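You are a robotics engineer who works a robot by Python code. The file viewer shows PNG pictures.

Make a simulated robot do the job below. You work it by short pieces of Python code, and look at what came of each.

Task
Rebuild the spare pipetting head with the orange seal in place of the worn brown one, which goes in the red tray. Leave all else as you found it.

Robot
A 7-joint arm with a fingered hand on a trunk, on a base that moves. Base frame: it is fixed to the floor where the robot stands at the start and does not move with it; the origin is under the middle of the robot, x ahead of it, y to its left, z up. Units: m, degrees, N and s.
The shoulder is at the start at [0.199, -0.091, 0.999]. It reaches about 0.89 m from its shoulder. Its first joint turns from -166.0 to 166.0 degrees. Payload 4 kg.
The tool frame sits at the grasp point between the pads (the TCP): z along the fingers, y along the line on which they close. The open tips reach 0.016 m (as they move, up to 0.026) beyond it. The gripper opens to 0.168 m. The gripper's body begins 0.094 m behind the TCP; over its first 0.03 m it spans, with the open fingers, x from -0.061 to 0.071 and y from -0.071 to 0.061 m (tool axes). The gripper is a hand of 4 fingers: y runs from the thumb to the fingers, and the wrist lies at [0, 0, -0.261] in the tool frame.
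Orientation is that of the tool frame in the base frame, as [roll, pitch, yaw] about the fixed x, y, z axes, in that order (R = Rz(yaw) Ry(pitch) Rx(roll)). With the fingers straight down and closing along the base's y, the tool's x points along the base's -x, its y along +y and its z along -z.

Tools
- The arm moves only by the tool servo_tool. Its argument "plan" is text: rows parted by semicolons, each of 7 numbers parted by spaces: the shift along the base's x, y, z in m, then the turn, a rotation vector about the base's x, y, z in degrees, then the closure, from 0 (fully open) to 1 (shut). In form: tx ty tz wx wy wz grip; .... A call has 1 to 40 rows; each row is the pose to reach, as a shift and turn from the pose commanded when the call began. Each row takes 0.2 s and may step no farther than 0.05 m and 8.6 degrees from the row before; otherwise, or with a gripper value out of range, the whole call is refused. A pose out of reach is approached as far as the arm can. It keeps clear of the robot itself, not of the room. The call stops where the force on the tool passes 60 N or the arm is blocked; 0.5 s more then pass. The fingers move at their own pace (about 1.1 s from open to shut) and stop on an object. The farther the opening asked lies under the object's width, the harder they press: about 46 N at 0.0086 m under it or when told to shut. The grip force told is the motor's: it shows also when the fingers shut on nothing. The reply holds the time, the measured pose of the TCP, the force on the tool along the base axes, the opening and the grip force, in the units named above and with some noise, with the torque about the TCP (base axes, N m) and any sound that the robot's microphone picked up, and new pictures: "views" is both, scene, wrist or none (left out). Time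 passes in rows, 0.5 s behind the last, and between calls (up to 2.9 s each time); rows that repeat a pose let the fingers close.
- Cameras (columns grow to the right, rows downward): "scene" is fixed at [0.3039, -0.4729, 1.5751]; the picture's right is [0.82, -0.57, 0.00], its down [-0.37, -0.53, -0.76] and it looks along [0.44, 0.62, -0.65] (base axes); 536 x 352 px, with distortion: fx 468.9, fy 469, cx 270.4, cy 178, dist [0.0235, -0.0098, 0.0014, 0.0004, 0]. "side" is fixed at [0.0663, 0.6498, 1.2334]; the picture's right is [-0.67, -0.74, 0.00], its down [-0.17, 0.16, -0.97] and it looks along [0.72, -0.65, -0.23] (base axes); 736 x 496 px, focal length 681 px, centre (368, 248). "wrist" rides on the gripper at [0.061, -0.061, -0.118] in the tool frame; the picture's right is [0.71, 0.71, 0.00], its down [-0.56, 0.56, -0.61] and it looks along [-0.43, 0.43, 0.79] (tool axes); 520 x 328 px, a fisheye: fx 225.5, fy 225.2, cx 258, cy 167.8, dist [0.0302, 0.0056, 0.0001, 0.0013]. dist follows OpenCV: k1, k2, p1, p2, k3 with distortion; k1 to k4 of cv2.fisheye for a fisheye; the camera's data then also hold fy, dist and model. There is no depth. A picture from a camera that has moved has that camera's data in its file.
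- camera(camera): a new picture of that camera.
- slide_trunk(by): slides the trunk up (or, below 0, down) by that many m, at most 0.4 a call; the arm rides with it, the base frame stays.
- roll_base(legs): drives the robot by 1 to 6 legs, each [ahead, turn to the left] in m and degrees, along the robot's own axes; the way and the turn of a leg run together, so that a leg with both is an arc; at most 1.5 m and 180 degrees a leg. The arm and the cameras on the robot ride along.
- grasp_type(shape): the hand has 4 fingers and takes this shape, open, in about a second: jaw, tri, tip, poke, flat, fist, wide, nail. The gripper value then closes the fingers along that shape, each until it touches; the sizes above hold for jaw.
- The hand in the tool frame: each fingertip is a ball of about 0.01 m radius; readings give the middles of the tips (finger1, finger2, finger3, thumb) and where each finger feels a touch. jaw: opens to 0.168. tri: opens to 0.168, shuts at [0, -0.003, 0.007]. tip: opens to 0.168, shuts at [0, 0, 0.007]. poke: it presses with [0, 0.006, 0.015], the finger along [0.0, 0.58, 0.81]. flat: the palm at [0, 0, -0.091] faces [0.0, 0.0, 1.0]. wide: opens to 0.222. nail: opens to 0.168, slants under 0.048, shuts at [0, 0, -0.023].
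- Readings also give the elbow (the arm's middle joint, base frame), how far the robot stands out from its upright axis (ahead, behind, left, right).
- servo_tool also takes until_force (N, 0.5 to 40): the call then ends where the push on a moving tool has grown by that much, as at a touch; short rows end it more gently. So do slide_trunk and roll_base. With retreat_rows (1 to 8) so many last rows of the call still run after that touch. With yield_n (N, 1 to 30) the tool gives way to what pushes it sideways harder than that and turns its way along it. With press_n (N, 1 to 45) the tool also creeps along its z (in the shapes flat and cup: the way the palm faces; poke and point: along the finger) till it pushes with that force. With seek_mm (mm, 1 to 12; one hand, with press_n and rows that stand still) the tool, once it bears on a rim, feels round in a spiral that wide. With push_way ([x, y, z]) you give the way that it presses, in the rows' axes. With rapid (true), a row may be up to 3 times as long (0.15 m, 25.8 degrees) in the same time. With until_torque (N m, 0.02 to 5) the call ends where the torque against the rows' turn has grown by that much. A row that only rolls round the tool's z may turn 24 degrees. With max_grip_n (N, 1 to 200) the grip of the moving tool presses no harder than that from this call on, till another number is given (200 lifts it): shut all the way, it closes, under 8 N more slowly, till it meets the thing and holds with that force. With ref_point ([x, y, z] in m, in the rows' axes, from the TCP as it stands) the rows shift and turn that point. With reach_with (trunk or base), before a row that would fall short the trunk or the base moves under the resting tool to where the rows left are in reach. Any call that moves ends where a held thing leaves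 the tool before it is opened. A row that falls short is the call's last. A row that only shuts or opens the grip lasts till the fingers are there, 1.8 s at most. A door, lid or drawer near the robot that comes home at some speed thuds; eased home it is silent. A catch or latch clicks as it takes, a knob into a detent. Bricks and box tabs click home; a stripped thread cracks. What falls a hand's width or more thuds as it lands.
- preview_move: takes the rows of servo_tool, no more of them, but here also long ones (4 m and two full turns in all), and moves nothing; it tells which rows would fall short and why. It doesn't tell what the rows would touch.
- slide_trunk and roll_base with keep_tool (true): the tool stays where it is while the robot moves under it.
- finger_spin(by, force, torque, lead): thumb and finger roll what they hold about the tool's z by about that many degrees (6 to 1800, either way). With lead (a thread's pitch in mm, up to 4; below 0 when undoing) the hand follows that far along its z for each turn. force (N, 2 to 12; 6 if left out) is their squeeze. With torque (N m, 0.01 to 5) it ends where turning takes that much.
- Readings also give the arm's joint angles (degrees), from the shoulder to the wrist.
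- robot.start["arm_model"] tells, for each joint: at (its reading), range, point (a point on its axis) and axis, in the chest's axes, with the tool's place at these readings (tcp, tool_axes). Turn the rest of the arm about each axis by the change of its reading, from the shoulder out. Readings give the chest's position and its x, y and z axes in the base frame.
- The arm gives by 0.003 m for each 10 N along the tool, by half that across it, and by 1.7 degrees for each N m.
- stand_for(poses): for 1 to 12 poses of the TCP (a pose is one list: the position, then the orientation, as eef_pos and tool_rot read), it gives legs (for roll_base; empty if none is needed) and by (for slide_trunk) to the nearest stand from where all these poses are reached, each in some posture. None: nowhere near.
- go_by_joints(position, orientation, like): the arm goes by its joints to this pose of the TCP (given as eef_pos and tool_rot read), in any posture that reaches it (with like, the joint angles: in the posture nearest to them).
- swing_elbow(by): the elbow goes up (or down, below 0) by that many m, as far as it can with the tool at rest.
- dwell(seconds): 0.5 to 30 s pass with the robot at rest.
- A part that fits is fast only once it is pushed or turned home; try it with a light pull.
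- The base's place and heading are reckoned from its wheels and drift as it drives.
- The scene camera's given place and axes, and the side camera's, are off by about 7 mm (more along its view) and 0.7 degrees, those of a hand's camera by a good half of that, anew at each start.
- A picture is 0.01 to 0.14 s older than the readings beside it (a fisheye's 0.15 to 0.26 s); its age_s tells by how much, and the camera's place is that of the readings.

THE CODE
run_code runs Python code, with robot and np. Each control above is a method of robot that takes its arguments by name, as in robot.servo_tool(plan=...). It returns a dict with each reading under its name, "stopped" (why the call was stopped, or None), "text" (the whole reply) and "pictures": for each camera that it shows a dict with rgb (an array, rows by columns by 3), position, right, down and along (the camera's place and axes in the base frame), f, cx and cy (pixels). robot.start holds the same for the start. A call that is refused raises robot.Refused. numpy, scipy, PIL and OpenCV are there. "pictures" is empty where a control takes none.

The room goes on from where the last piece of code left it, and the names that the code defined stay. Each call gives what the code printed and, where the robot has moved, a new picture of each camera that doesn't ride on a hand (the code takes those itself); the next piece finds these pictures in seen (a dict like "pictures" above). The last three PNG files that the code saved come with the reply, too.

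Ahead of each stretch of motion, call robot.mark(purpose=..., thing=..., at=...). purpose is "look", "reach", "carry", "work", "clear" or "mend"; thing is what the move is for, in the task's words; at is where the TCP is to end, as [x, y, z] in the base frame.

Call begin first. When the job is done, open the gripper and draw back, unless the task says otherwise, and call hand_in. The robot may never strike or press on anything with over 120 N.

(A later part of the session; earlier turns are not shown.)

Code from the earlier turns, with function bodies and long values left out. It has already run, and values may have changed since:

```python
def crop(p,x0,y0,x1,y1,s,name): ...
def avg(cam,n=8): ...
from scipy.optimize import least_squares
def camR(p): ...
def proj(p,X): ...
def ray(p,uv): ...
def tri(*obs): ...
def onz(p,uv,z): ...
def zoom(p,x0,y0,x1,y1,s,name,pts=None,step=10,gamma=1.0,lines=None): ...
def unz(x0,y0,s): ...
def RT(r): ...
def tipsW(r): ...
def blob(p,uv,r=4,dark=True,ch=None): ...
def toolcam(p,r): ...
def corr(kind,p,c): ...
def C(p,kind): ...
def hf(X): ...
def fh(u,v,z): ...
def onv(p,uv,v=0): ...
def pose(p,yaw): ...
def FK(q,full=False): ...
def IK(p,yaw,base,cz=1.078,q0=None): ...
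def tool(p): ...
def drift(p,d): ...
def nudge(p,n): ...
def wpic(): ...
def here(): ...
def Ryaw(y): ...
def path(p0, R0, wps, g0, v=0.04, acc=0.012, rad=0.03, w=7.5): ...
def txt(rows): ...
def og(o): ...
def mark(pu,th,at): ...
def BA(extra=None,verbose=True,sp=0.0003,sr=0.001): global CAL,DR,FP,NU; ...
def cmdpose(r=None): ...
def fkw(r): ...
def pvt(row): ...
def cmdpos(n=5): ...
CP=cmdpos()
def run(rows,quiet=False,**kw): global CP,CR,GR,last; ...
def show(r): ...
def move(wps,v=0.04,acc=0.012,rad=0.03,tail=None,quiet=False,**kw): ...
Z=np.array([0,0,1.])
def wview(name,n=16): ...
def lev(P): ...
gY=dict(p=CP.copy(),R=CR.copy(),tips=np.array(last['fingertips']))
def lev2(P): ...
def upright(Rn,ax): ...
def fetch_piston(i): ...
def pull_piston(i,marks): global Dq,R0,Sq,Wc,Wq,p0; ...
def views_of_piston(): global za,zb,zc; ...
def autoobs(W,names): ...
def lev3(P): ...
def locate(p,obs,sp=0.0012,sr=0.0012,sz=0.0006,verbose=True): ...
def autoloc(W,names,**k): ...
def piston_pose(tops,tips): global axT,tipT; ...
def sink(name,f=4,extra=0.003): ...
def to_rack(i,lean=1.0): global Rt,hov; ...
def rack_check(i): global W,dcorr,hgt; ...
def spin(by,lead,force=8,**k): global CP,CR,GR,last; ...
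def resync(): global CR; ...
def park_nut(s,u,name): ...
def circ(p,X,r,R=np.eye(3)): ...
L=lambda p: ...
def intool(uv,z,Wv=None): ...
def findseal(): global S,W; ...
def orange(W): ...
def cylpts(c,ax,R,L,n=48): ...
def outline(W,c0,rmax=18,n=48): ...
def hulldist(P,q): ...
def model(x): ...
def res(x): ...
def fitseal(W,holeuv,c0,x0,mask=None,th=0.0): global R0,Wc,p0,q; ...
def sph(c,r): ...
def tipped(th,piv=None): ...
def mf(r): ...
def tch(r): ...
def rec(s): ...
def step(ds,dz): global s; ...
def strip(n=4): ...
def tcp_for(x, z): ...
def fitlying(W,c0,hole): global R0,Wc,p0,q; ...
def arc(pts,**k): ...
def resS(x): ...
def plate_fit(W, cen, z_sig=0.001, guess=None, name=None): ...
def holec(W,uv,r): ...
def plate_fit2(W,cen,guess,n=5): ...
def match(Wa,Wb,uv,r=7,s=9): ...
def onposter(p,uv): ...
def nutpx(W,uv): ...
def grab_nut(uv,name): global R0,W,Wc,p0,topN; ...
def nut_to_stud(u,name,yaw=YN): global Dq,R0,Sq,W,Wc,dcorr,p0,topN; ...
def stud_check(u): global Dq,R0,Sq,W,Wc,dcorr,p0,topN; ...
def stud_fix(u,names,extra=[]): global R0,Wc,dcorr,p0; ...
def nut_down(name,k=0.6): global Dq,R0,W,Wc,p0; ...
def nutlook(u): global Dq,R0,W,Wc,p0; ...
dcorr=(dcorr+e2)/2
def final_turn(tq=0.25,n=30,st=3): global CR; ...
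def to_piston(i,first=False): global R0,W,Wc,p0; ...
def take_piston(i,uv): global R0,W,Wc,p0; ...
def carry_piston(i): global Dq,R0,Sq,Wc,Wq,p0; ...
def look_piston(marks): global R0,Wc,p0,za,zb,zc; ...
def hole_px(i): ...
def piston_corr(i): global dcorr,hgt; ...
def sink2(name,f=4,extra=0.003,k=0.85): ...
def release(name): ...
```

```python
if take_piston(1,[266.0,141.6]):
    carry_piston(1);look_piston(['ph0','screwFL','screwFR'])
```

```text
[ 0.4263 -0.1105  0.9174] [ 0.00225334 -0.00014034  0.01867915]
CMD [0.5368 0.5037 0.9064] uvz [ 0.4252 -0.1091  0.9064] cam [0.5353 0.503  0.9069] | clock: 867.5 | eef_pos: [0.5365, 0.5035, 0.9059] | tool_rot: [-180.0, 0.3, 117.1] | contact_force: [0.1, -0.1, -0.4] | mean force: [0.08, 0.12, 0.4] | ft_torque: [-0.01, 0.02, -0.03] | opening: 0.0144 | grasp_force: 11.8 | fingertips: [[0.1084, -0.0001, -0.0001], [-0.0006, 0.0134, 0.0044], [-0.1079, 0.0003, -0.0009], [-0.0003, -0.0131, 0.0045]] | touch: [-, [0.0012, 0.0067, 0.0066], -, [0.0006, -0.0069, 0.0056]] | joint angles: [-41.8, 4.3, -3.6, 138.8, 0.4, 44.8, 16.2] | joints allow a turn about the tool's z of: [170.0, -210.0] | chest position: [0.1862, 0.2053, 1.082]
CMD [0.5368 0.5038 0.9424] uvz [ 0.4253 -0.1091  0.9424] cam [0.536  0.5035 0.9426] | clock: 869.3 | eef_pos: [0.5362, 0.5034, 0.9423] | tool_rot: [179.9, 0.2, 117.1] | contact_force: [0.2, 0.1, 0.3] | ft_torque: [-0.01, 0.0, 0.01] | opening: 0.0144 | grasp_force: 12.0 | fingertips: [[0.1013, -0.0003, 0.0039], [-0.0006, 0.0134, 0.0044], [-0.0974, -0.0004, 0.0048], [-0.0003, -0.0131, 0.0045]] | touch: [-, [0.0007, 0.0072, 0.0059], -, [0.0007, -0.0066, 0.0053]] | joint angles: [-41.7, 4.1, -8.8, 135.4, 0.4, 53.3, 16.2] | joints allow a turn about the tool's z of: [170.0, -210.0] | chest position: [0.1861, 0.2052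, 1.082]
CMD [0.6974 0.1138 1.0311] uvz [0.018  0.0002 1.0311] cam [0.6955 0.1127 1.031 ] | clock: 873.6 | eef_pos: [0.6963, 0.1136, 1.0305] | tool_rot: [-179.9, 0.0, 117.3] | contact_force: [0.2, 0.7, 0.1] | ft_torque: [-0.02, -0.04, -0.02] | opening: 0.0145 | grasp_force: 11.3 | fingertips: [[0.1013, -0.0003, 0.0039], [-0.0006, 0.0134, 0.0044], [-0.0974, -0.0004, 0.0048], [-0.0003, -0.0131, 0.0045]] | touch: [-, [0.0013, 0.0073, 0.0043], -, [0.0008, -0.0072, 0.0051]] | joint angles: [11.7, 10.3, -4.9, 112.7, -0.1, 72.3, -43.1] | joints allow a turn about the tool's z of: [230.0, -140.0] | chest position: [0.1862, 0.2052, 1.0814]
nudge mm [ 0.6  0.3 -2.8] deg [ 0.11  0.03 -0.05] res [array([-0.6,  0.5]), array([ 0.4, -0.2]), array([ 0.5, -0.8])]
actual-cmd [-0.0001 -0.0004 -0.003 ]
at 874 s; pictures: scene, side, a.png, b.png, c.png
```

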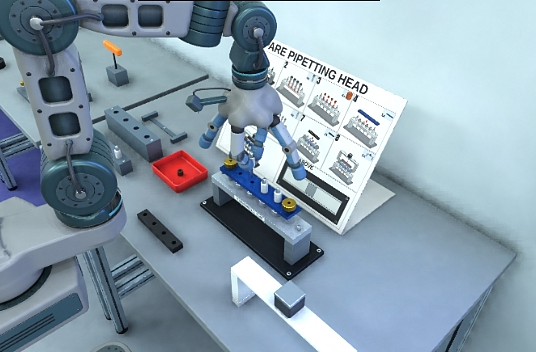

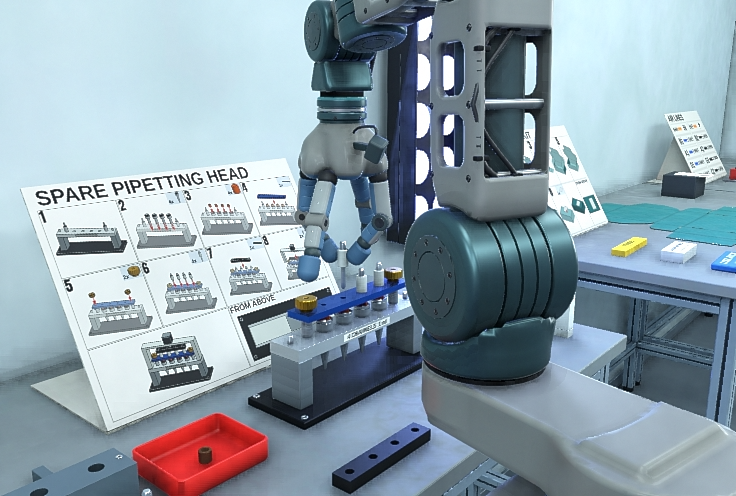

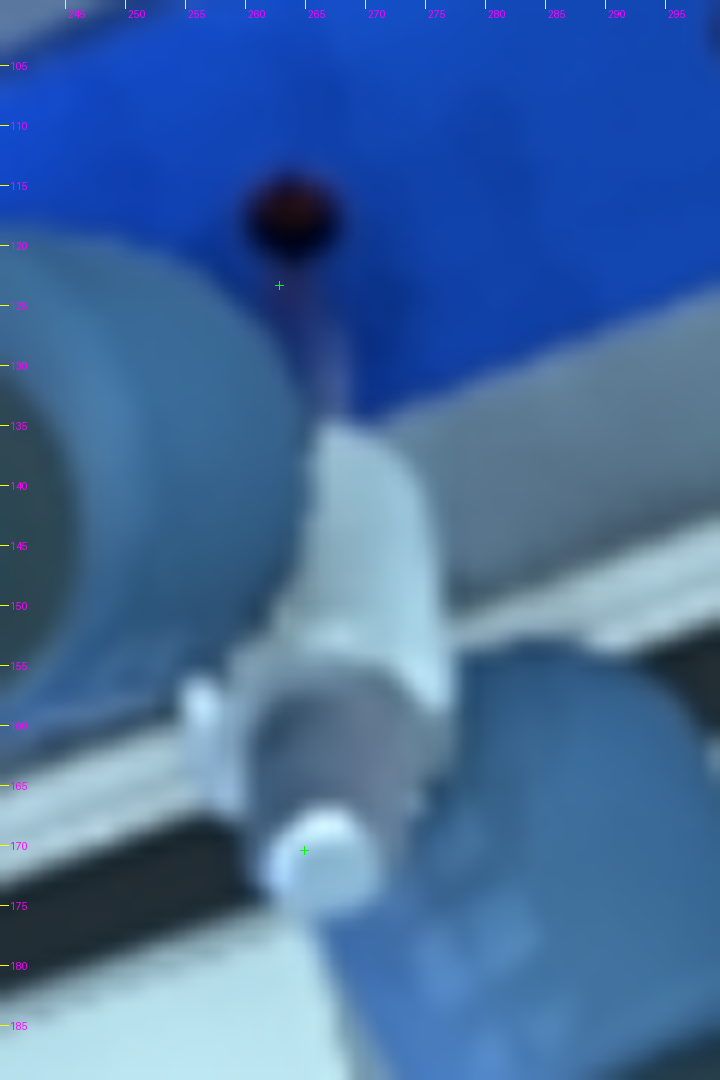

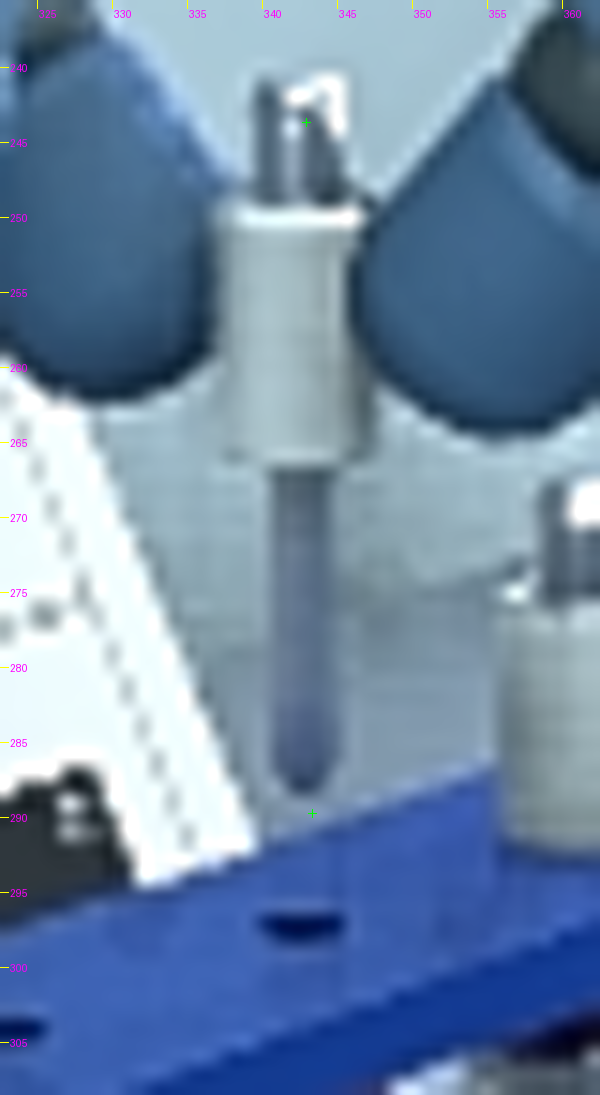

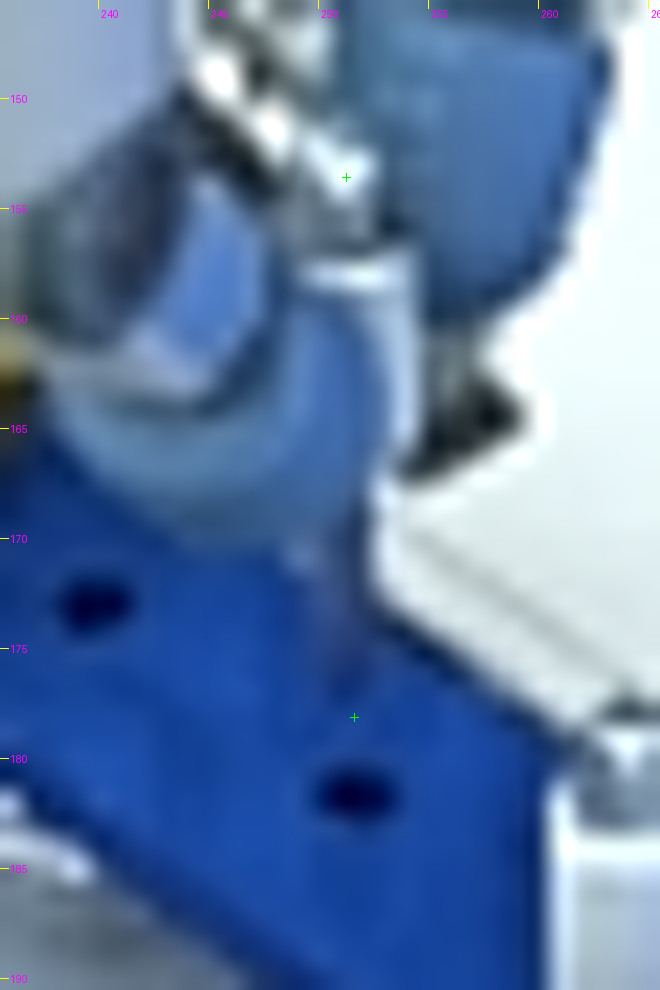

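```python
piston_pose([None,(299,97),(336,160)],[None,(302,788),(343,695)])
piston_corr(1)
if np.linalg.norm(dcorr)<0.003:
    ok=sink2('second piston',extra=0.0025)
    Dq=avg('side',8);zoom(Dq,280,230,430,340,8,'b.png')
```

```text
topT [ 0.0009  0.     -0.0125] [array([0.2, 0.2]), array([ 0. , -0.2])] tipT [0.0012 0.0003 0.0472] [array([0.2, 0.2]), array([ 0. , -0.2])] lean [0.2 0.2]
hole [0.0188 0.0004 0.9686] [array([-0.1, -0. ]), array([-0.,  0.]), array([-0.1, -0.1])]
corr uv [-0.0004  0.0009] hgt 0.0123 lean uv deg [ 0.5 -0. ]
CMD [0.6982 0.1138 0.9883] uvz [0.0179 0.001  0.9883] cam [0.6961 0.113  0.9885] | clock: 876.0 | eef_pos: [0.697, 0.1135, 0.9885] | tool_rot: [-179.8, 0.6, 117.2] | contact_force: [-0.2, -0.3, 0.7] | ft_torque: [-0.02, 0.0, 0.01] | opening: 0.0144 | grasp_force: 11.7 | fingertips: [[0.1013, -0.0003, 0.0039], [-0.0006, 0.0134, 0.0044], [-0.0974, -0.0004, 0.0048], [-0.0003, -0.0131, 0.0045]] | touch: [-, [0.0019, 0.0068, 0.0038], -, [0.0012, -0.0066, 0.0045]] | joint angles: [11.3, 10.0, -2.4, 118.8, 1.4, 63.4, -43.7] | joints allow a turn about the tool's z of: [230.0, -140.0] | chest position: [0.1861, 0.2051, 1.0814]
sunk 0.0428 expected 0.0403
at 876 s; pictures: scene, side, b.png
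```

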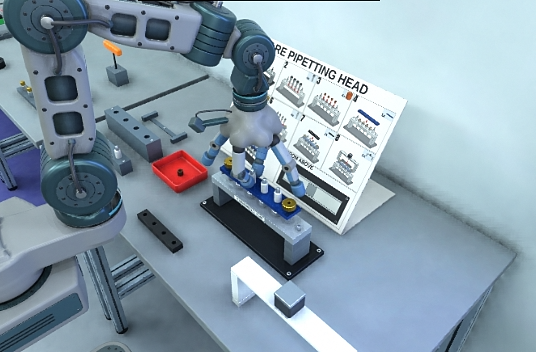

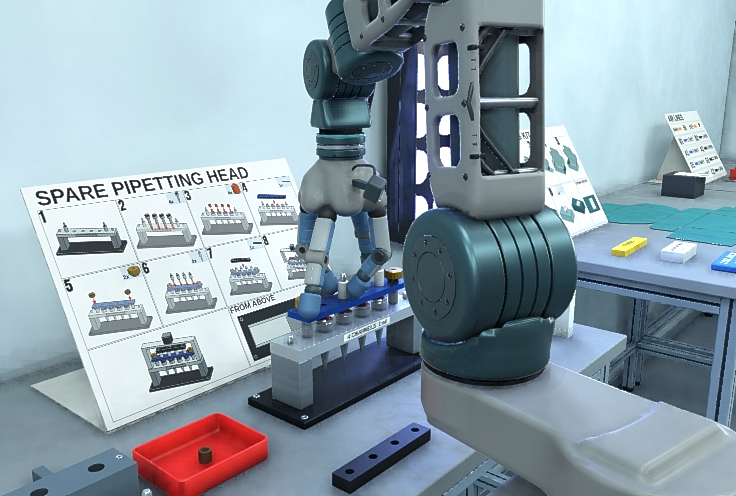

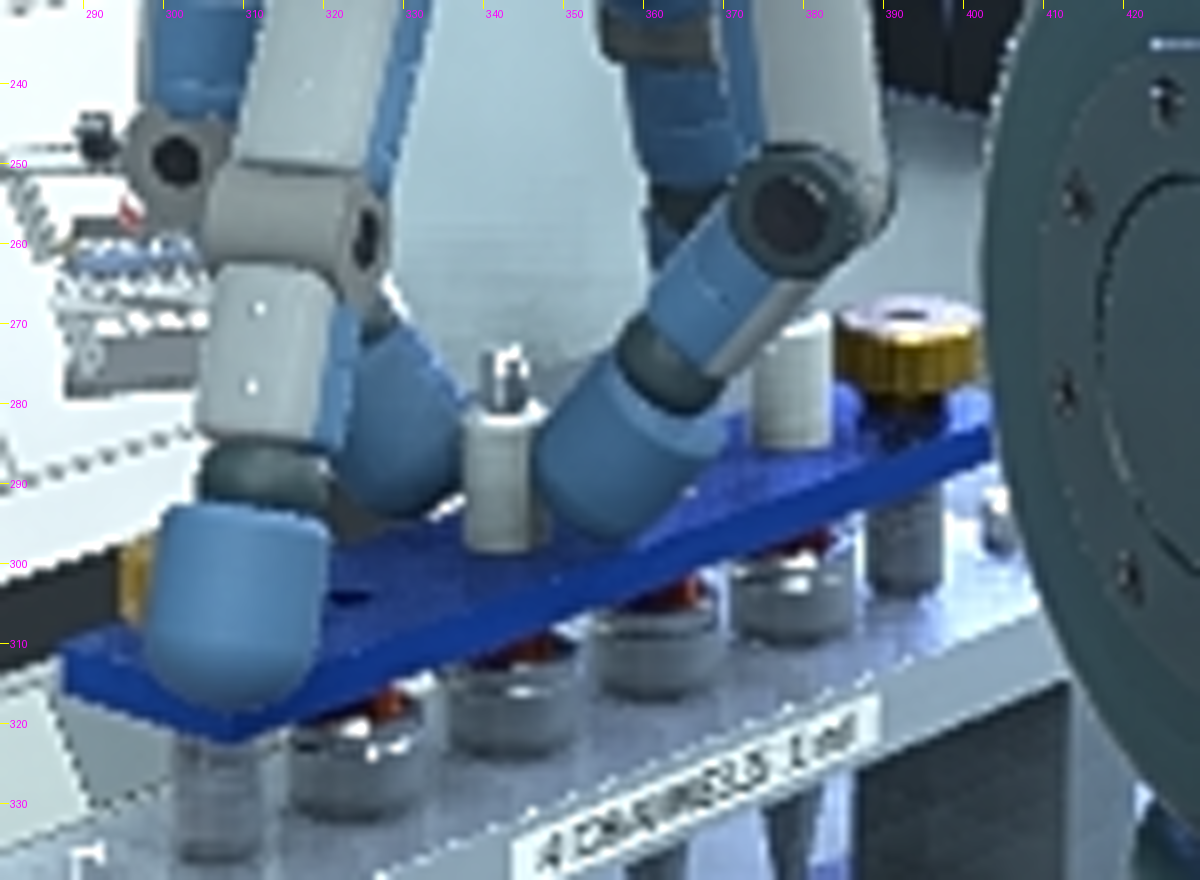

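```python
release('second piston');to_piston(0)
```

```text
CMD [0.5439 0.453  0.9366] uvz [ 0.374  -0.1086  0.9366] cam [0.5446 0.4524 0.9368] | clock: 881.1 | eef_pos: [0.5442, 0.4526, 0.936] | tool_rot: [-179.8, -0.1, 117.1] | contact_force: [0.0, 0.8, -0.3] | ft_torque: [-0.02, -0.04, 0.01] | opening: 0.033 | grasp_force: 0.1 | fingertips: [[0.1243, 0.0, -0.0134], [0.0002, 0.025, 0.0064], [-0.1235, 0.0002, -0.0122], [0.0005, -0.0251, 0.0065]] | joint angles: [-36.2, 6.1, -14.3, 141.9, -0.1, 52.5, 9.1] | joints allow a turn about the tool's z of: [180.0, -200.0] | chest position: [0.1862, 0.2053, 1.0812]
at 881 s; pictures: scene, side, a.png
```

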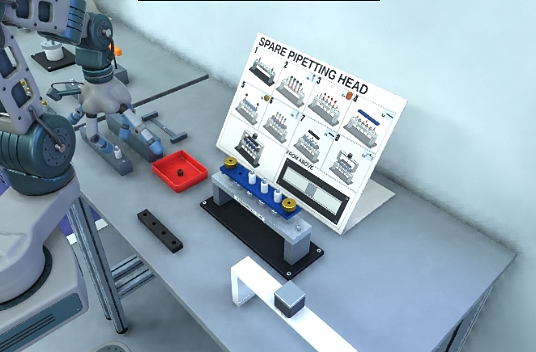

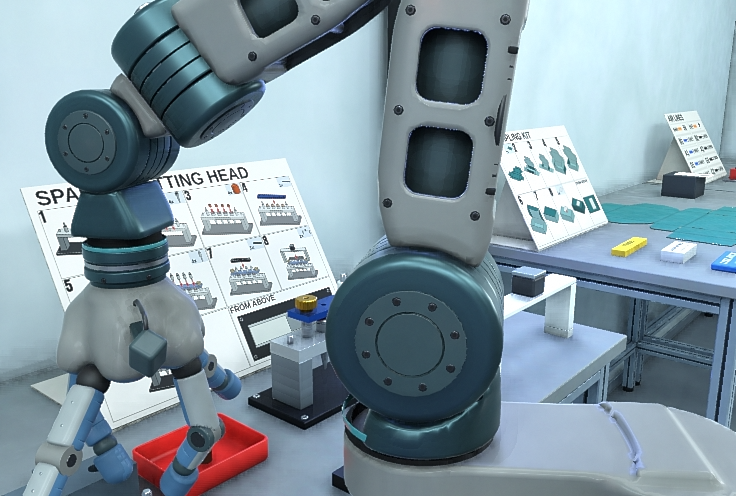

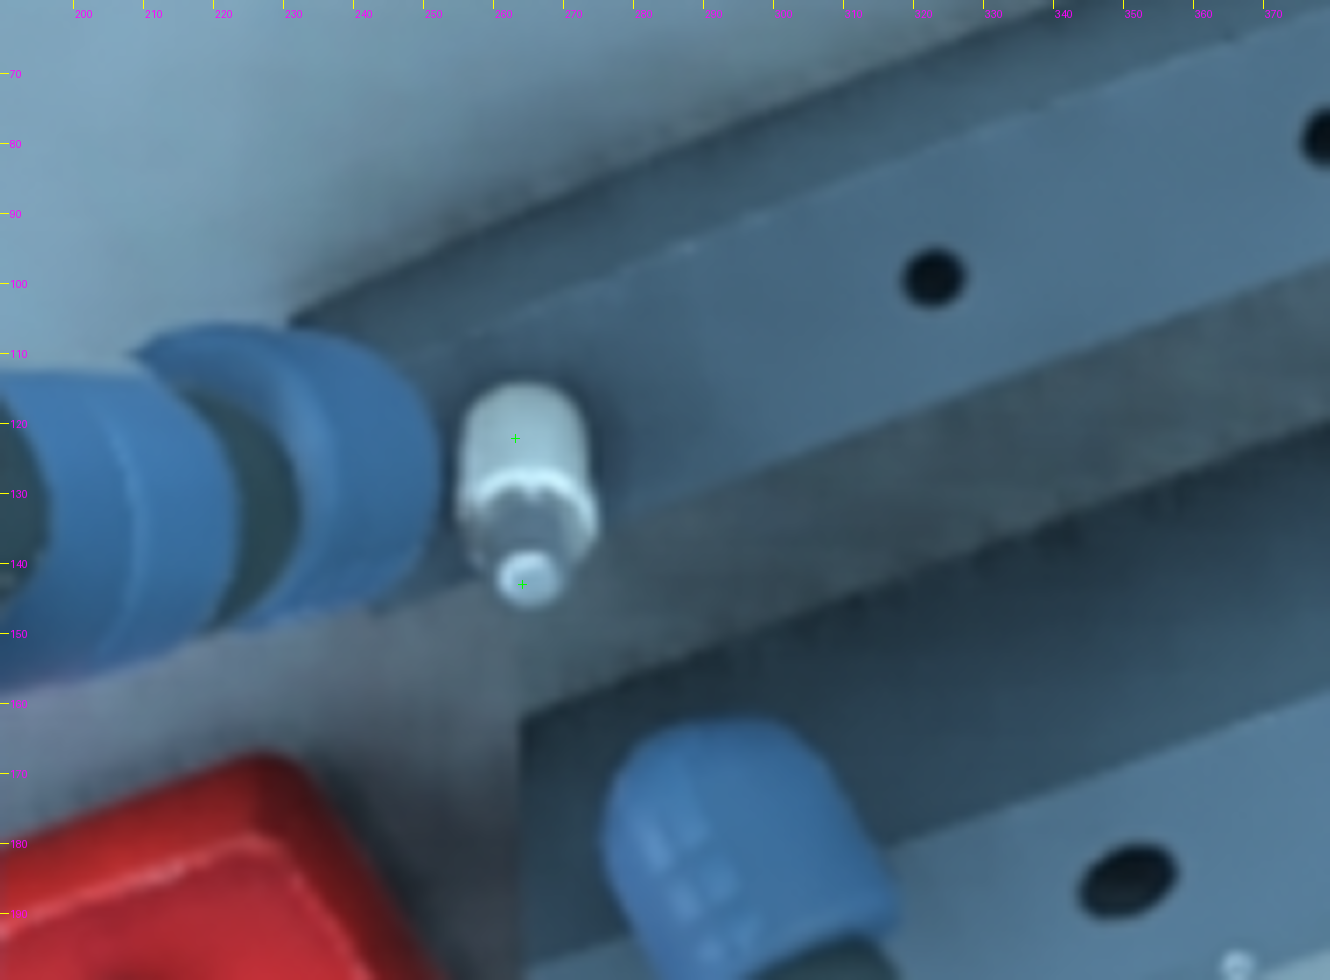

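```python
if take_piston(0,[264.9,142.3]):
    carry_piston(0);look_piston(['nutL','screwFL','screwBL'])
```

```text
[ 0.3747 -0.1089  0.9174] [ 0.00115963 -0.00006816  0.01909847]
CMD [0.5435 0.4537 0.9064] uvz [ 0.3748 -0.109   0.9064] cam [0.5411 0.4526 0.9063] | clock: 883.9 | eef_pos: [0.543, 0.4536, 0.9066] | tool_rot: [-179.9, -0.1, 117.1] | contact_force: [0.3, -0.4, -0.1] | mean force: [0.12, 0.25, -0.06] | ft_torque: [0.01, 0.02, 0.03] | opening: 0.0143 | grasp_force: 12.0 | fingertips: [[0.111, -0.0002, -0.0011], [-0.0006, 0.0149, 0.005], [-0.108, 0.0006, -0.0007], [0.0, -0.0134, 0.0054]] | touch: [-, [0.0002, 0.0086, 0.0055], -, [-0.0008, -0.0057, 0.0048]] | joint angles: [-36.4, 6.0, -9.9, 145.0, -0.1, 45.0, 9.4] | joints allow a turn about the tool's z of: [180.0, -200.0] | chest position: [0.1852, 0.2052, 1.0799]
CMD [0.5434 0.4538 0.9422] uvz [ 0.3748 -0.109   0.9422] cam [0.5424 0.4533 0.942 ] | clock: 885.8 | eef_pos: [0.543, 0.4555, 0.9413] | tool_rot: [-180.0, 0.0, 117.1] | contact_force: [0.3, 0.2, 0.3] | ft_torque: [-0.01, 0.02, 0.0] | opening: 0.0143 | grasp_force: 12.0 | fingertips: [[0.098, -0.0009, 0.0048], [-0.0006, 0.0149, 0.005], [-0.0977, 0.0006, 0.0053], [0.0, -0.0134, 0.0054]] | touch: [-, [0.0002, 0.008, 0.005], -, [-0.0003, -0.0058, 0.0049]] | joint angles: [-36.4, 5.9, -15.1, 141.3, -0.1, 53.8, 9.6] | joints allow a turn about the tool's z of: [180.0, -200.0] | chest position: [0.1851, 0.2051, 1.0799]
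CMD [0.6928 0.1495 1.0311] uvz [0.054  0.0002 1.0311] cam [0.6917 0.1487 1.031 ] | clock: 889.5 | eef_pos: [0.6927, 0.1502, 1.0321] | tool_rot: [-179.9, -0.1, 117.1] | contact_force: [0.4, -0.1, -1.1] | ft_torque: [0.02, 0.0, 0.01] | opening: 0.0142 | grasp_force: 12.2 | fingertips: [[0.0971, 0.0, 0.0047], [0.0, 0.0137, 0.005], [-0.0977, 0.0006, 0.0053], [0.0, -0.0134, 0.0054]] | touch: [-, [0.0001, 0.008, 0.0052], -, [-0.0001, -0.0064, 0.0054]] | joint angles: [7.5, 10.1, -7.0, 114.8, 0.1, 72.3, -38.7] | joints allow a turn about the tool's z of: [220.0, -150.0] | chest position: [0.1856, 0.2052, 1.081]
nudge mm [-0.7  0.3  0.5] deg [-0.    0.18  0.08] res [array([0.2, 1.6]), array([0.2, 0.7]), array([-0.4, -3.4])]
actual-cmd [ 0.0003 -0.001   0.0008]
at 889 s; pictures: scene, side, a.png, b.png, c.png
```

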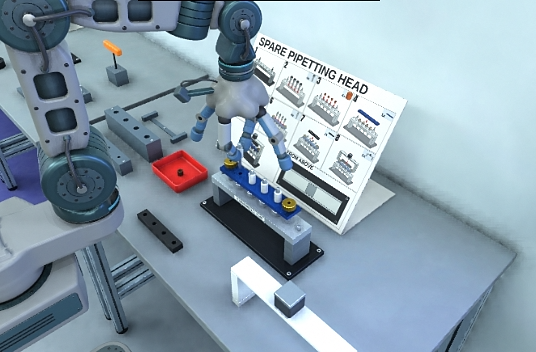

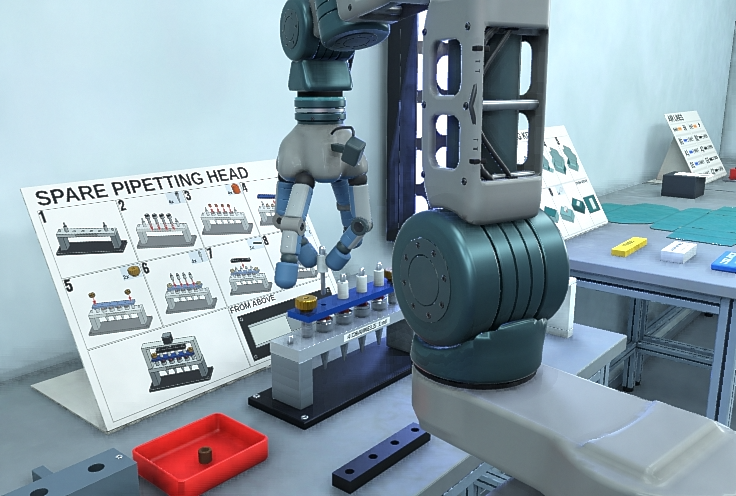

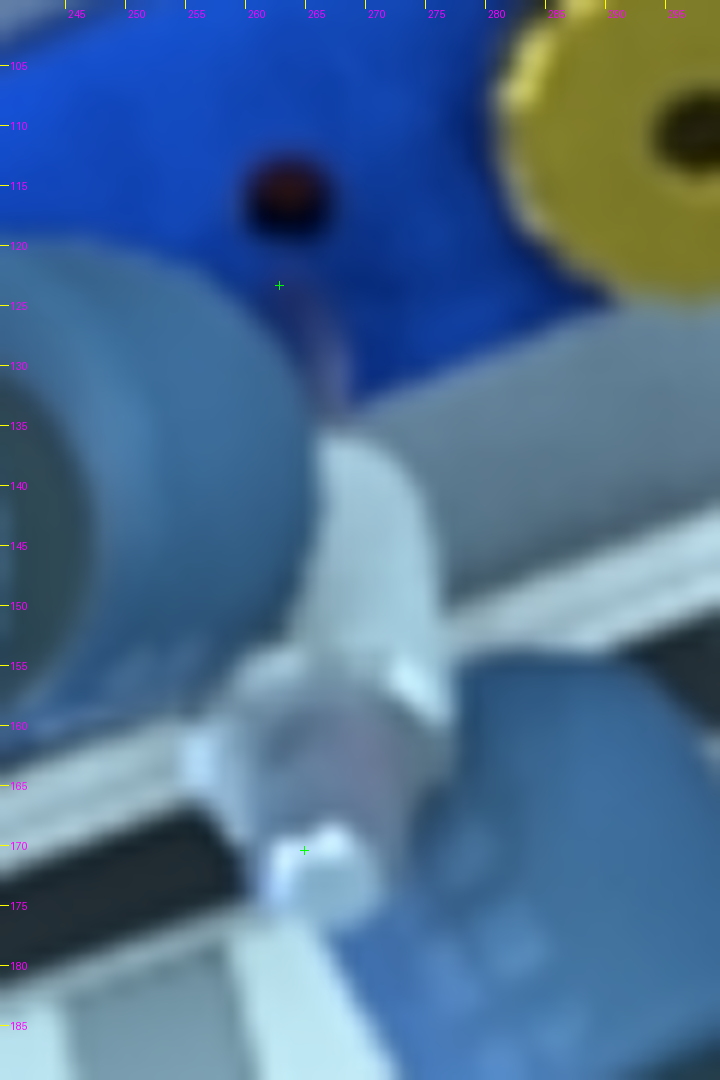

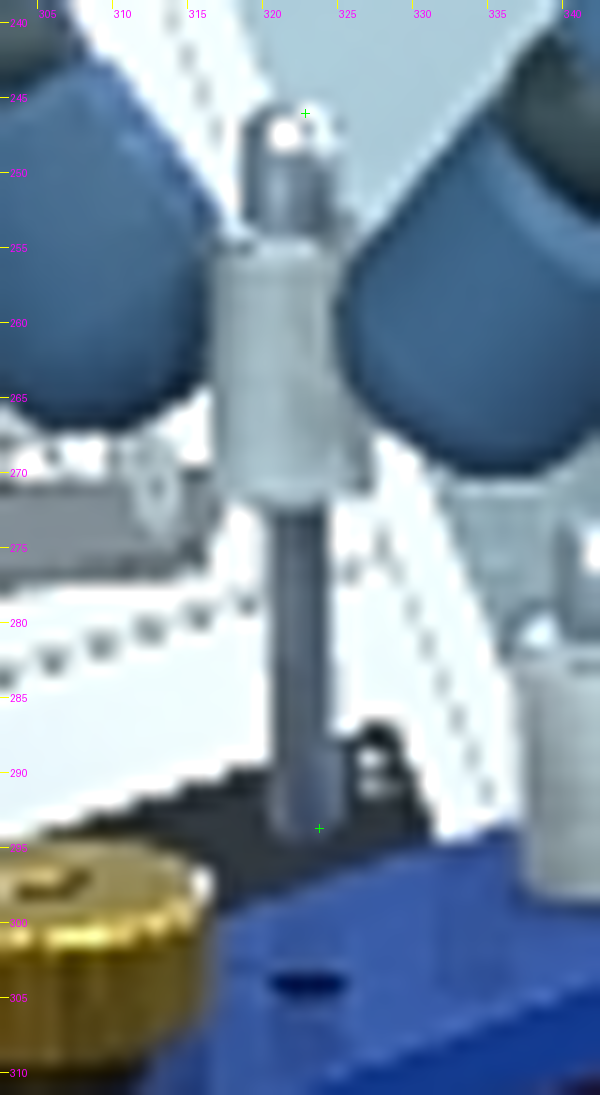

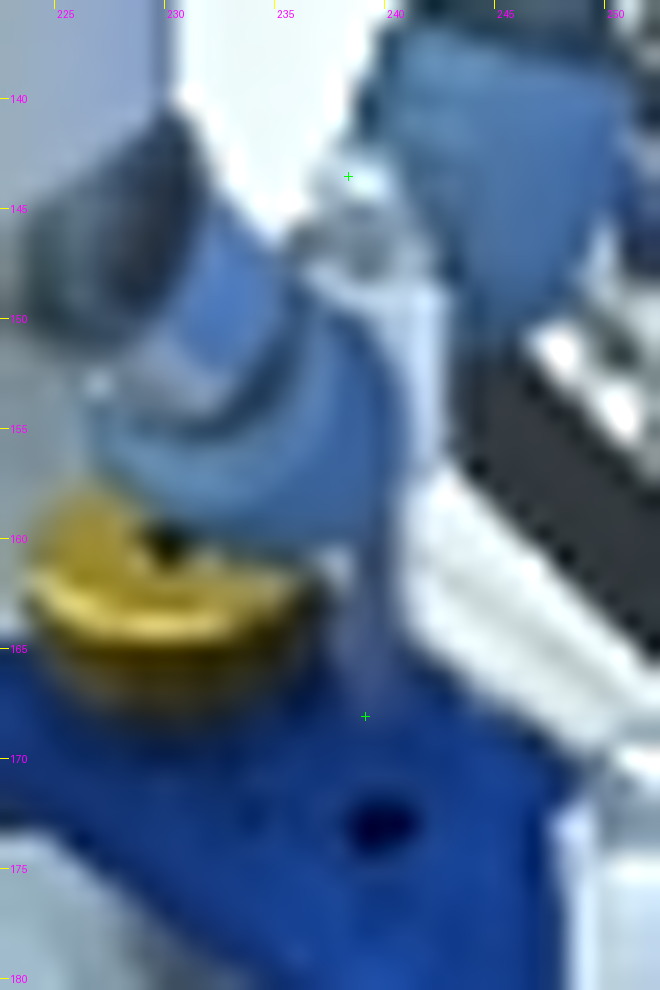

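```python
piston_pose([None,(290,122),(355,180)],[None,(305,834),(373,720)])
piston_corr(0)
if np.linalg.norm(dcorr)<0.003:
    ok=sink2('first piston',extra=0.003)
    Dq=avg('side',8);zoom(Dq,280,230,430,340,8,'b.png')
zoom(gY['Wpark'],0,0,520,328,2.5,'a.png',step=20);zoom(gY['W'],0,0,520,328,2.5,'c.png',step=20)
print({k:(v if isinstance(v,np.ndarray) else type(v)) for k,v in gY.items()})
```

```text
topT [ 0.      0.0013 -0.0095] [array([0.1, 0.1]), array([ 0. , -0.1])] tipT [-0.0002  0.0012  0.0504] [array([0.1, 0.2]), array([ 0. , -0.1])] lean [-0.2 -0.1]
hole [ 0.055  -0.      0.9686] [array([0. , 0.1]), array([-0.2,  0. ]), array([-0. ,  0.6])]
corr uv [ 0.0003 -0.    ] hgt 0.0129 lean uv deg [-0.  -0.4]
CMD [0.6925 0.1498 0.9878] uvz [ 0.0543 -0.0001  0.9878] cam [0.6908 0.1498 0.9882] | clock: 892.3 | eef_pos: [0.6929, 0.1495, 0.9874] | tool_rot: [179.4, 0.1, 117.2] | contact_force: [-1.2, 0.2, 1.9] | ft_torque: [0.0, 0.02, -0.02] | opening: 0.0143 | grasp_force: 11.3 | fingertips: [[0.0971, 0.0, 0.0047], [0.0, 0.0137, 0.005], [-0.0977, 0.0006, 0.0053], [0.0, -0.0134, 0.0054]] | touch: [-, [-0.0004, 0.0076, 0.0045], -, [0.0006, -0.0058, 0.0059]] | joint angles: [7.6, 10.4, -5.0, 121.6, -0.5, 63.0, -38.6] | joints allow a turn about the tool's z of: [220.0, -150.0] | chest position: [0.1856, 0.2052, 1.081] | stopped in row 10: the force on the tool changed by as much as was asked; the commanded pose now lies on the row's line, as far along as the tool got
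sunk 0.0433 expected 0.0409
{'p': array([0.6986, 0.0963, 1.007 ]), 'R': array([[-0.99178318, -0.12793015, -0.        ],
       [-0.12793015,  0.99178318,  0.        ],
       [ 0.        ,  0.        , -1.        ]]), 'tips': array([[ 0.0185,  0.0007,  0.0055],
       [-0.0003,  0.074 ,  0.0077],
       [-0.0188, -0.0002,  0.0048],
       [-0.0003, -0.0732,  0.006 ]]), 'W': <class 'dict'>, 'Wup': <class 'dict'>, 'park': array([0.52525, 0.205  , 0.8672 ]), 'Wpark': <class 'dict'>}
at 892 s; pictures: scene, side, b.png, a.png, c.png
```

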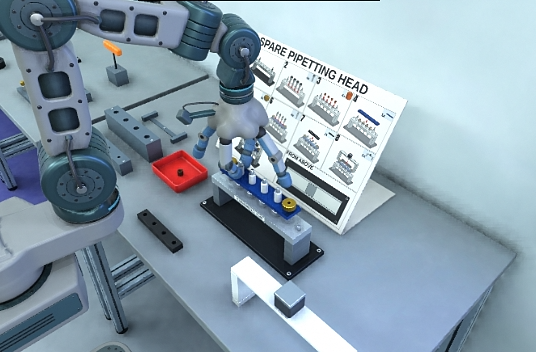

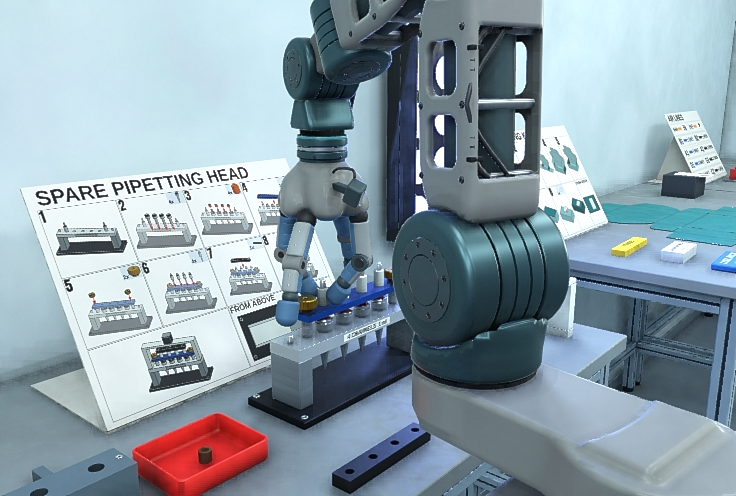

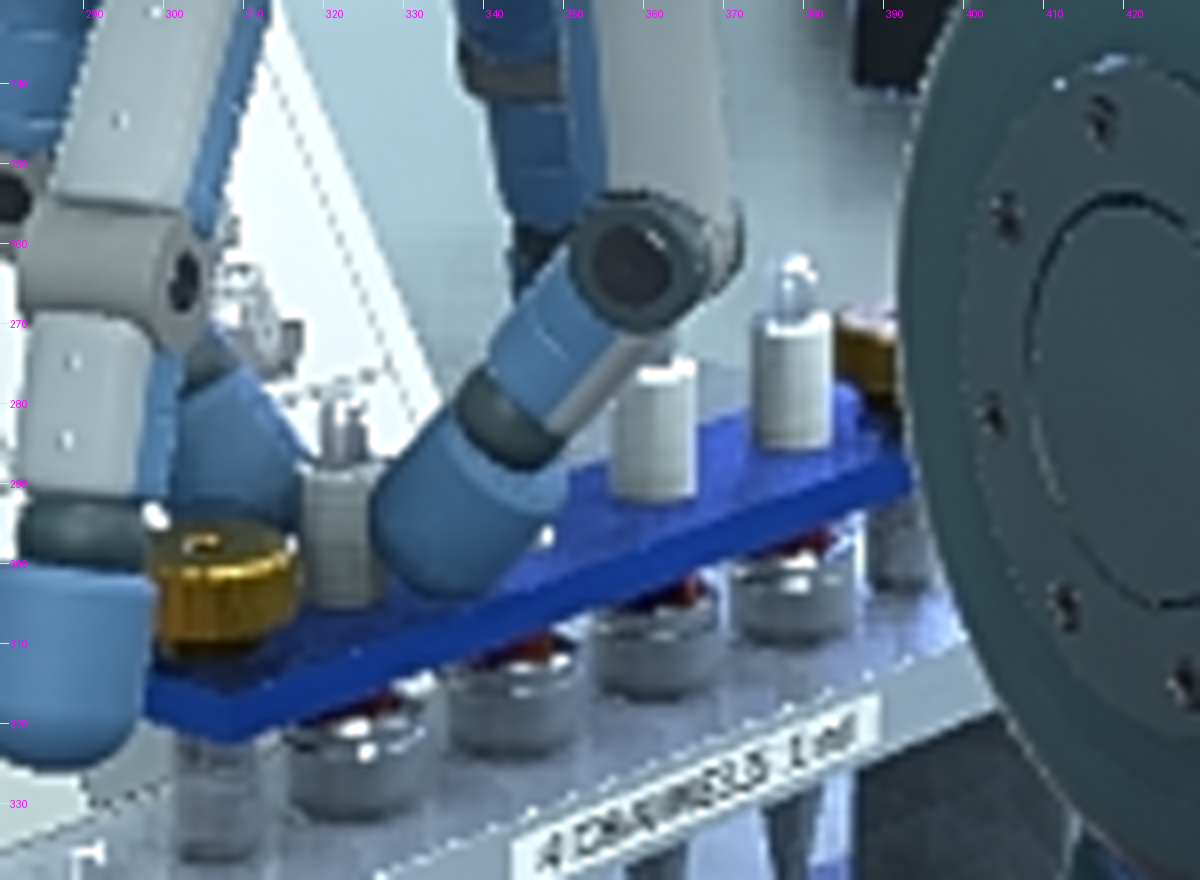

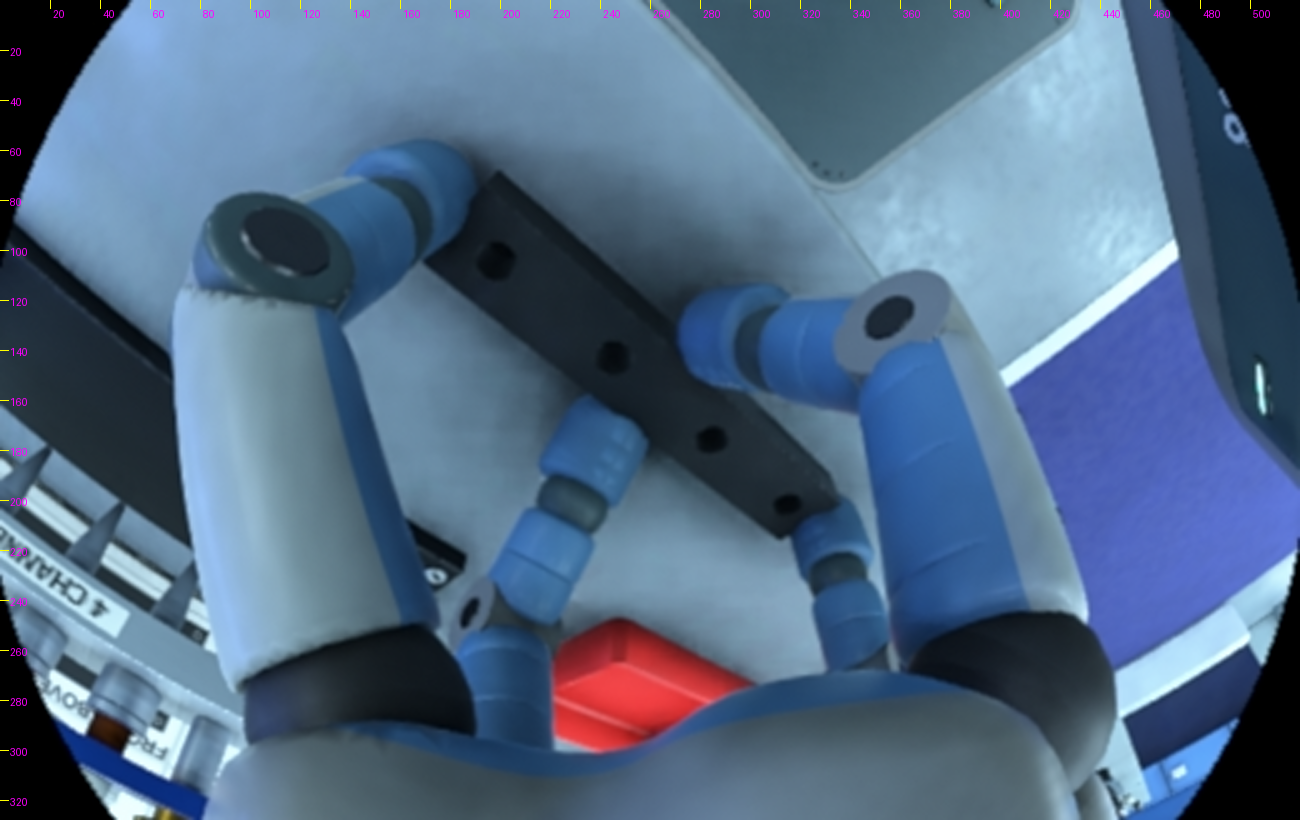

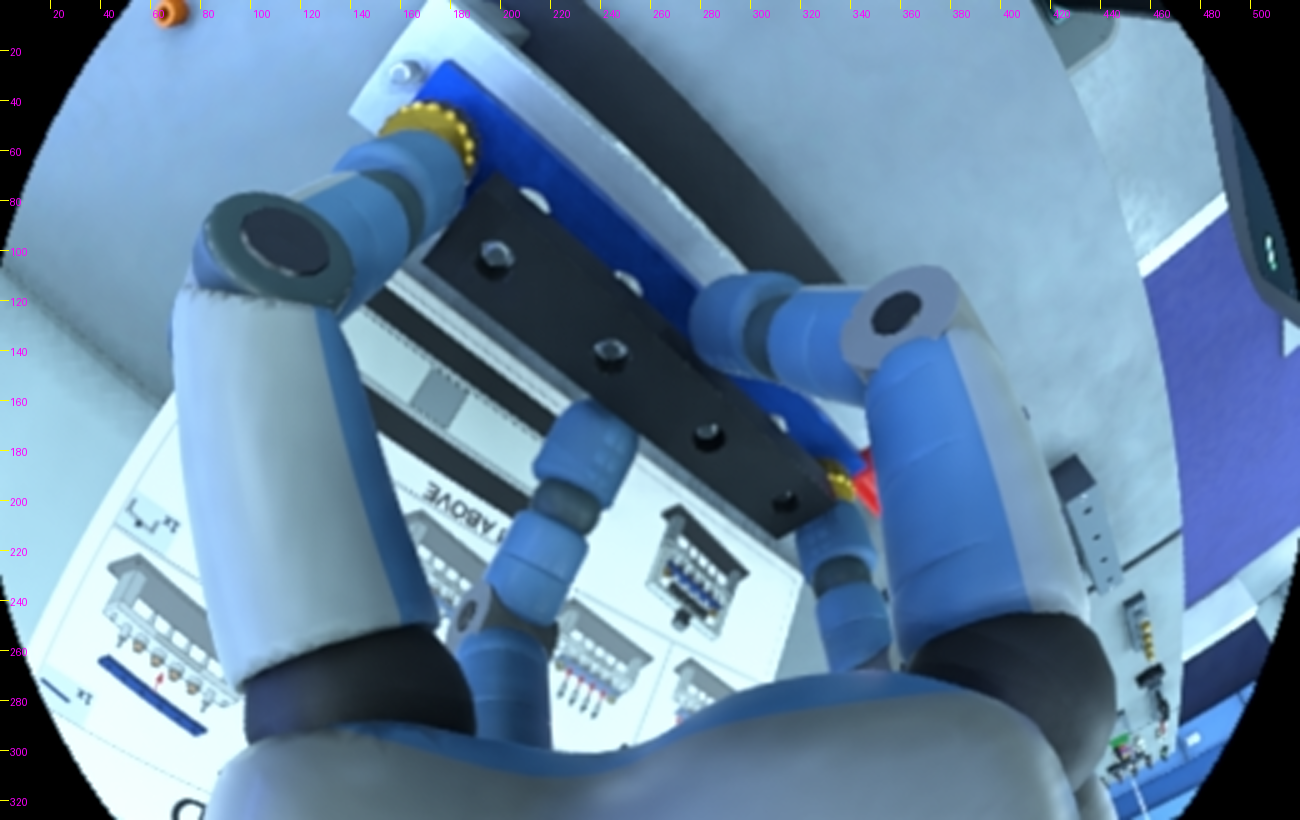

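```python
release('first piston')
YJ=187.7
hov=gY['park']+Z*0.04;c0=CP.copy()
mark('reach','black bar',gY['park'])
move([(c0*[1,1,0]+Z*1.04,None,None,0.025),(hov*[1,1,0]+Z*1.03,YJ-12),(hov+Z*0.06,YJ),(hov,None,None,0.022)],v=0.035,rad=0.025)
last=robot.grasp_type(shape='jaw');GR=0.0;CP=cmdpos();show(last)
W=wview('WY1',12);Wc=C(W,'wrist');p0,R0=tool(W)
zoom(W,0,0,520,328,2.5,'a.png',step=20,gamma=0.8)
```

```text
CMD [0.5252 0.205  0.9072] uvz [ 0.1304 -0.1589  0.9072] cam [0.5249 0.2051 0.907 ] | clock: 899.5 | eef_pos: [0.5254, 0.2061, 0.9058] | tool_rot: [-179.9, 0.0, -172.5] | contact_force: [0.0, 0.2, -0.6] | ft_torque: [-0.02, 0.04, -0.06] | opening: 0.0322 | grasp_force: 0.1 | fingertips: [[0.1237, 0.0, -0.0128], [-0.0004, 0.0247, 0.0067], [-0.1243, -0.0003, -0.0132], [0.0007, -0.0247, 0.0069]] | joint angles: [79.2, -107.0, 2.4, 131.6, 0.2, 46.0, -63.8] | joints allow a turn about the tool's z of: [240.0, -110.0] | chest position: [0.1861, 0.2053, 1.0805]
CMD [0.5253 0.205  0.9073] uvz [ 0.1304 -0.1588  0.9073] cam [0.5227 0.2042 0.9072] | clock: 900.4 | eef_pos: [0.5249, 0.206, 0.9062] | tool_rot: [-179.9, 0.0, -172.5] | contact_force: [0.9, 0.0, 0.3] | ft_torque: [0.03, 0.01, -0.03] | opening: 0.1671 | grasp_force: 0.1 | fingertips: [[0.0947, 0.0003, 0.0061], [0.0, 0.0904, 0.0075], [-0.0939, 0.0005, 0.0065], [0.0003, -0.0924, 0.0073]] | joint angles: [79.2, -107.0, 2.4, 131.6, 0.2, 46.0, -63.8] | chest position: [0.1856, 0.2052, 1.0805]
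at 900 s; pictures: scene, side, a.png
```

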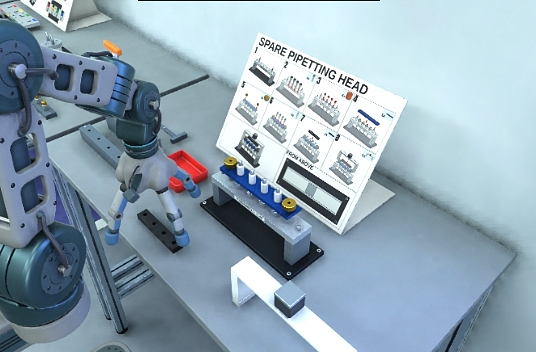

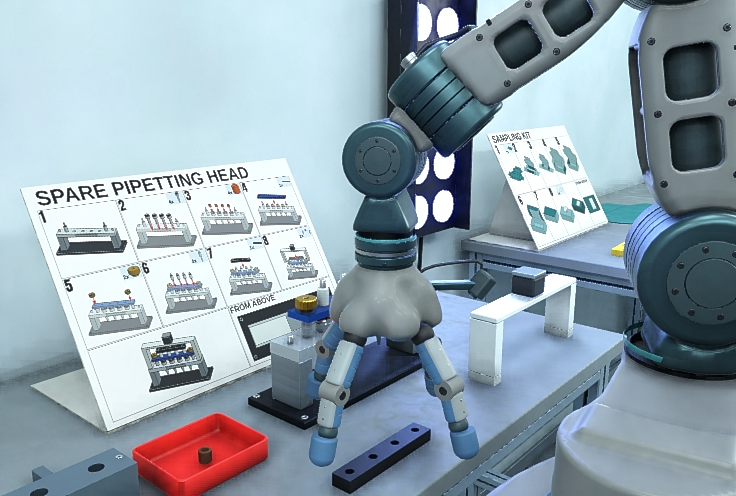

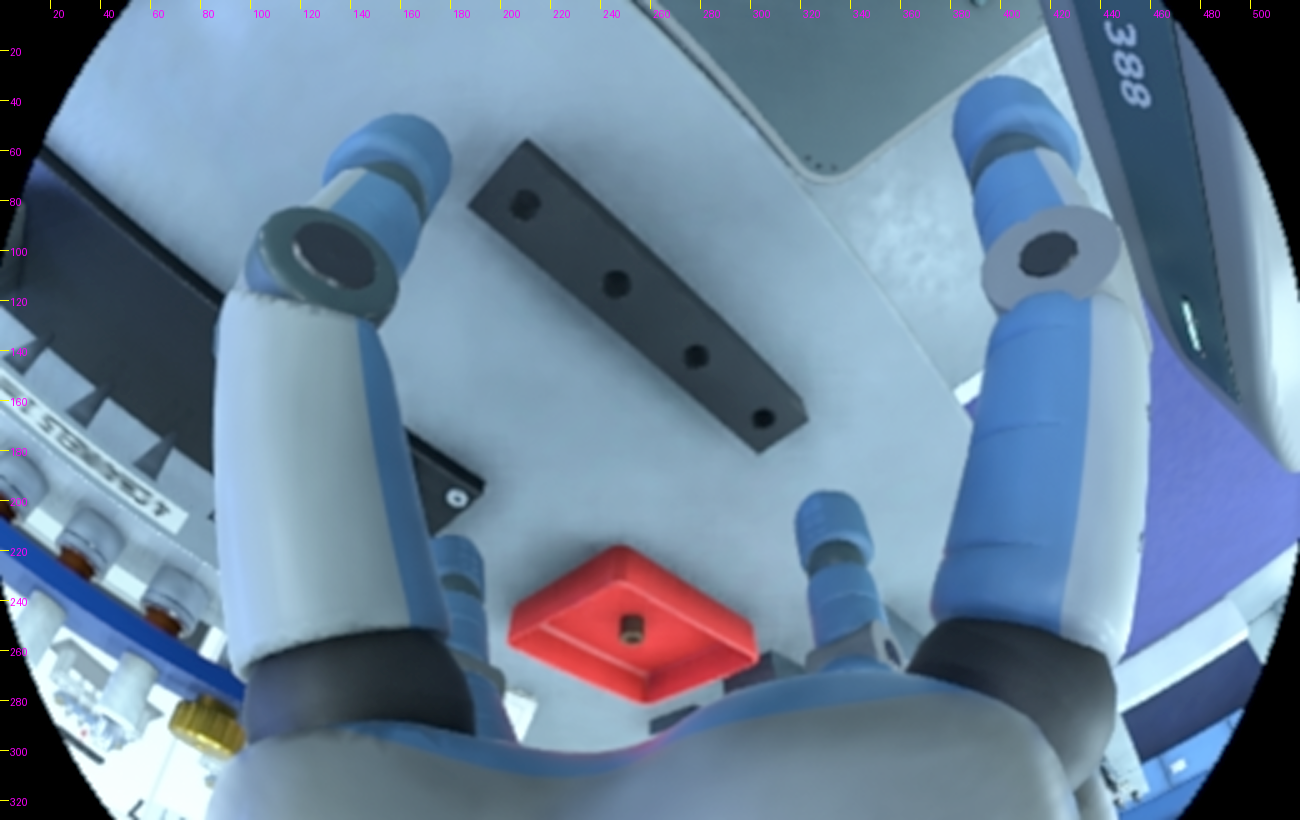

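```python
def yoke_fit(W,zc,guess,zs=0.001):
    Wc=C(W,'wrist');p0,R0=tool(W)
    def pts(x):
        ax=np.array([x[3],1,x[4]]);ax/=np.linalg.norm(ax);return np.array([x[:3]+ax*u for u in (-0.054,-0.018,0.018,0.054)]),ax
    o=np.array([blob(W,u,r,True) for u,r in zip(guess,(9.5,9,8,7))]) if guess is not None else None
    f=lambda x:np.concatenate([((proj(Wc,p0+pts(x)[0]@R0.T)-o)/0.3).ravel(),[(x[2]-zc)/zs,x[4]/0.01]])
    s=least_squares(f,[0,0,zc,0,0.],x_scale=0.001);x=s.x
    print('centre',np.round(x[:3]*1000,1),'yaw/pitch deg',np.round(np.degrees(x[3:]),2),'res',np.round(np.abs(s.fun[:8]).max()*0.3,2),'world',hf(p0+R0@x[:3]))
    return x[:3],pts(x)[1],o
yoke_fit(gY['Wpark'],0.003,[(198.4,103.6),(245,142.6),(284.5,175.5),(315,201.5)],0.002)
cY,aY,o=yoke_fit(W,0.043,[(210,81.6),(246.4,113.4),(278.4,142.4),(305.2,167.2)],0.002)
print(last['text'])
```

```text
centre [-0.7  2.   2.5] yaw/pitch deg [-0.34 -0.42] res 0.15 world [ 0.1319 -0.1594  0.8641]
centre [-1.   0.6 43.4] yaw/pitch deg [-0.28 -0.05] res 0.17 world [ 0.1311 -0.1588  0.8635]
clock: 900.4
eef_pos: [0.5249, 0.206, 0.9062]
tool_rot: [-179.9, 0.0, -172.5]
contact_force: [0.9, 0.0, 0.3]
ft_torque: [0.03, 0.01, -0.03]
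opening: 0.1671
grasp_force: 0.1
shape: jaw
fingertips: [[0.0947, 0.0003, 0.0061], [0.0, 0.0904, 0.0075], [-0.0939, 0.0005, 0.0065], [0.0003, -0.0924, 0.0073]]
joint angles: [79.2, -107.0, 2.4, 131.6, 0.2, 46.0, -63.8]
elbow: [0.3337, 0.0798, 1.3408]
trunk travel left (down, up): [-0.565, 0.025]
robot x, y, heading: [0.1829, 0.2025, 6.2]
stands out: [0.443, 0.255, 0.267, 0.267]
chest position: [0.1856, 0.2052, 1.0805]
chest axes: [[0.9944, 0.106, 0.0], [-0.106, 0.9944, 0.0], [0.0, 0.0, 1.0]]
at 900 s; pictures: none, as the robot has not moved
```

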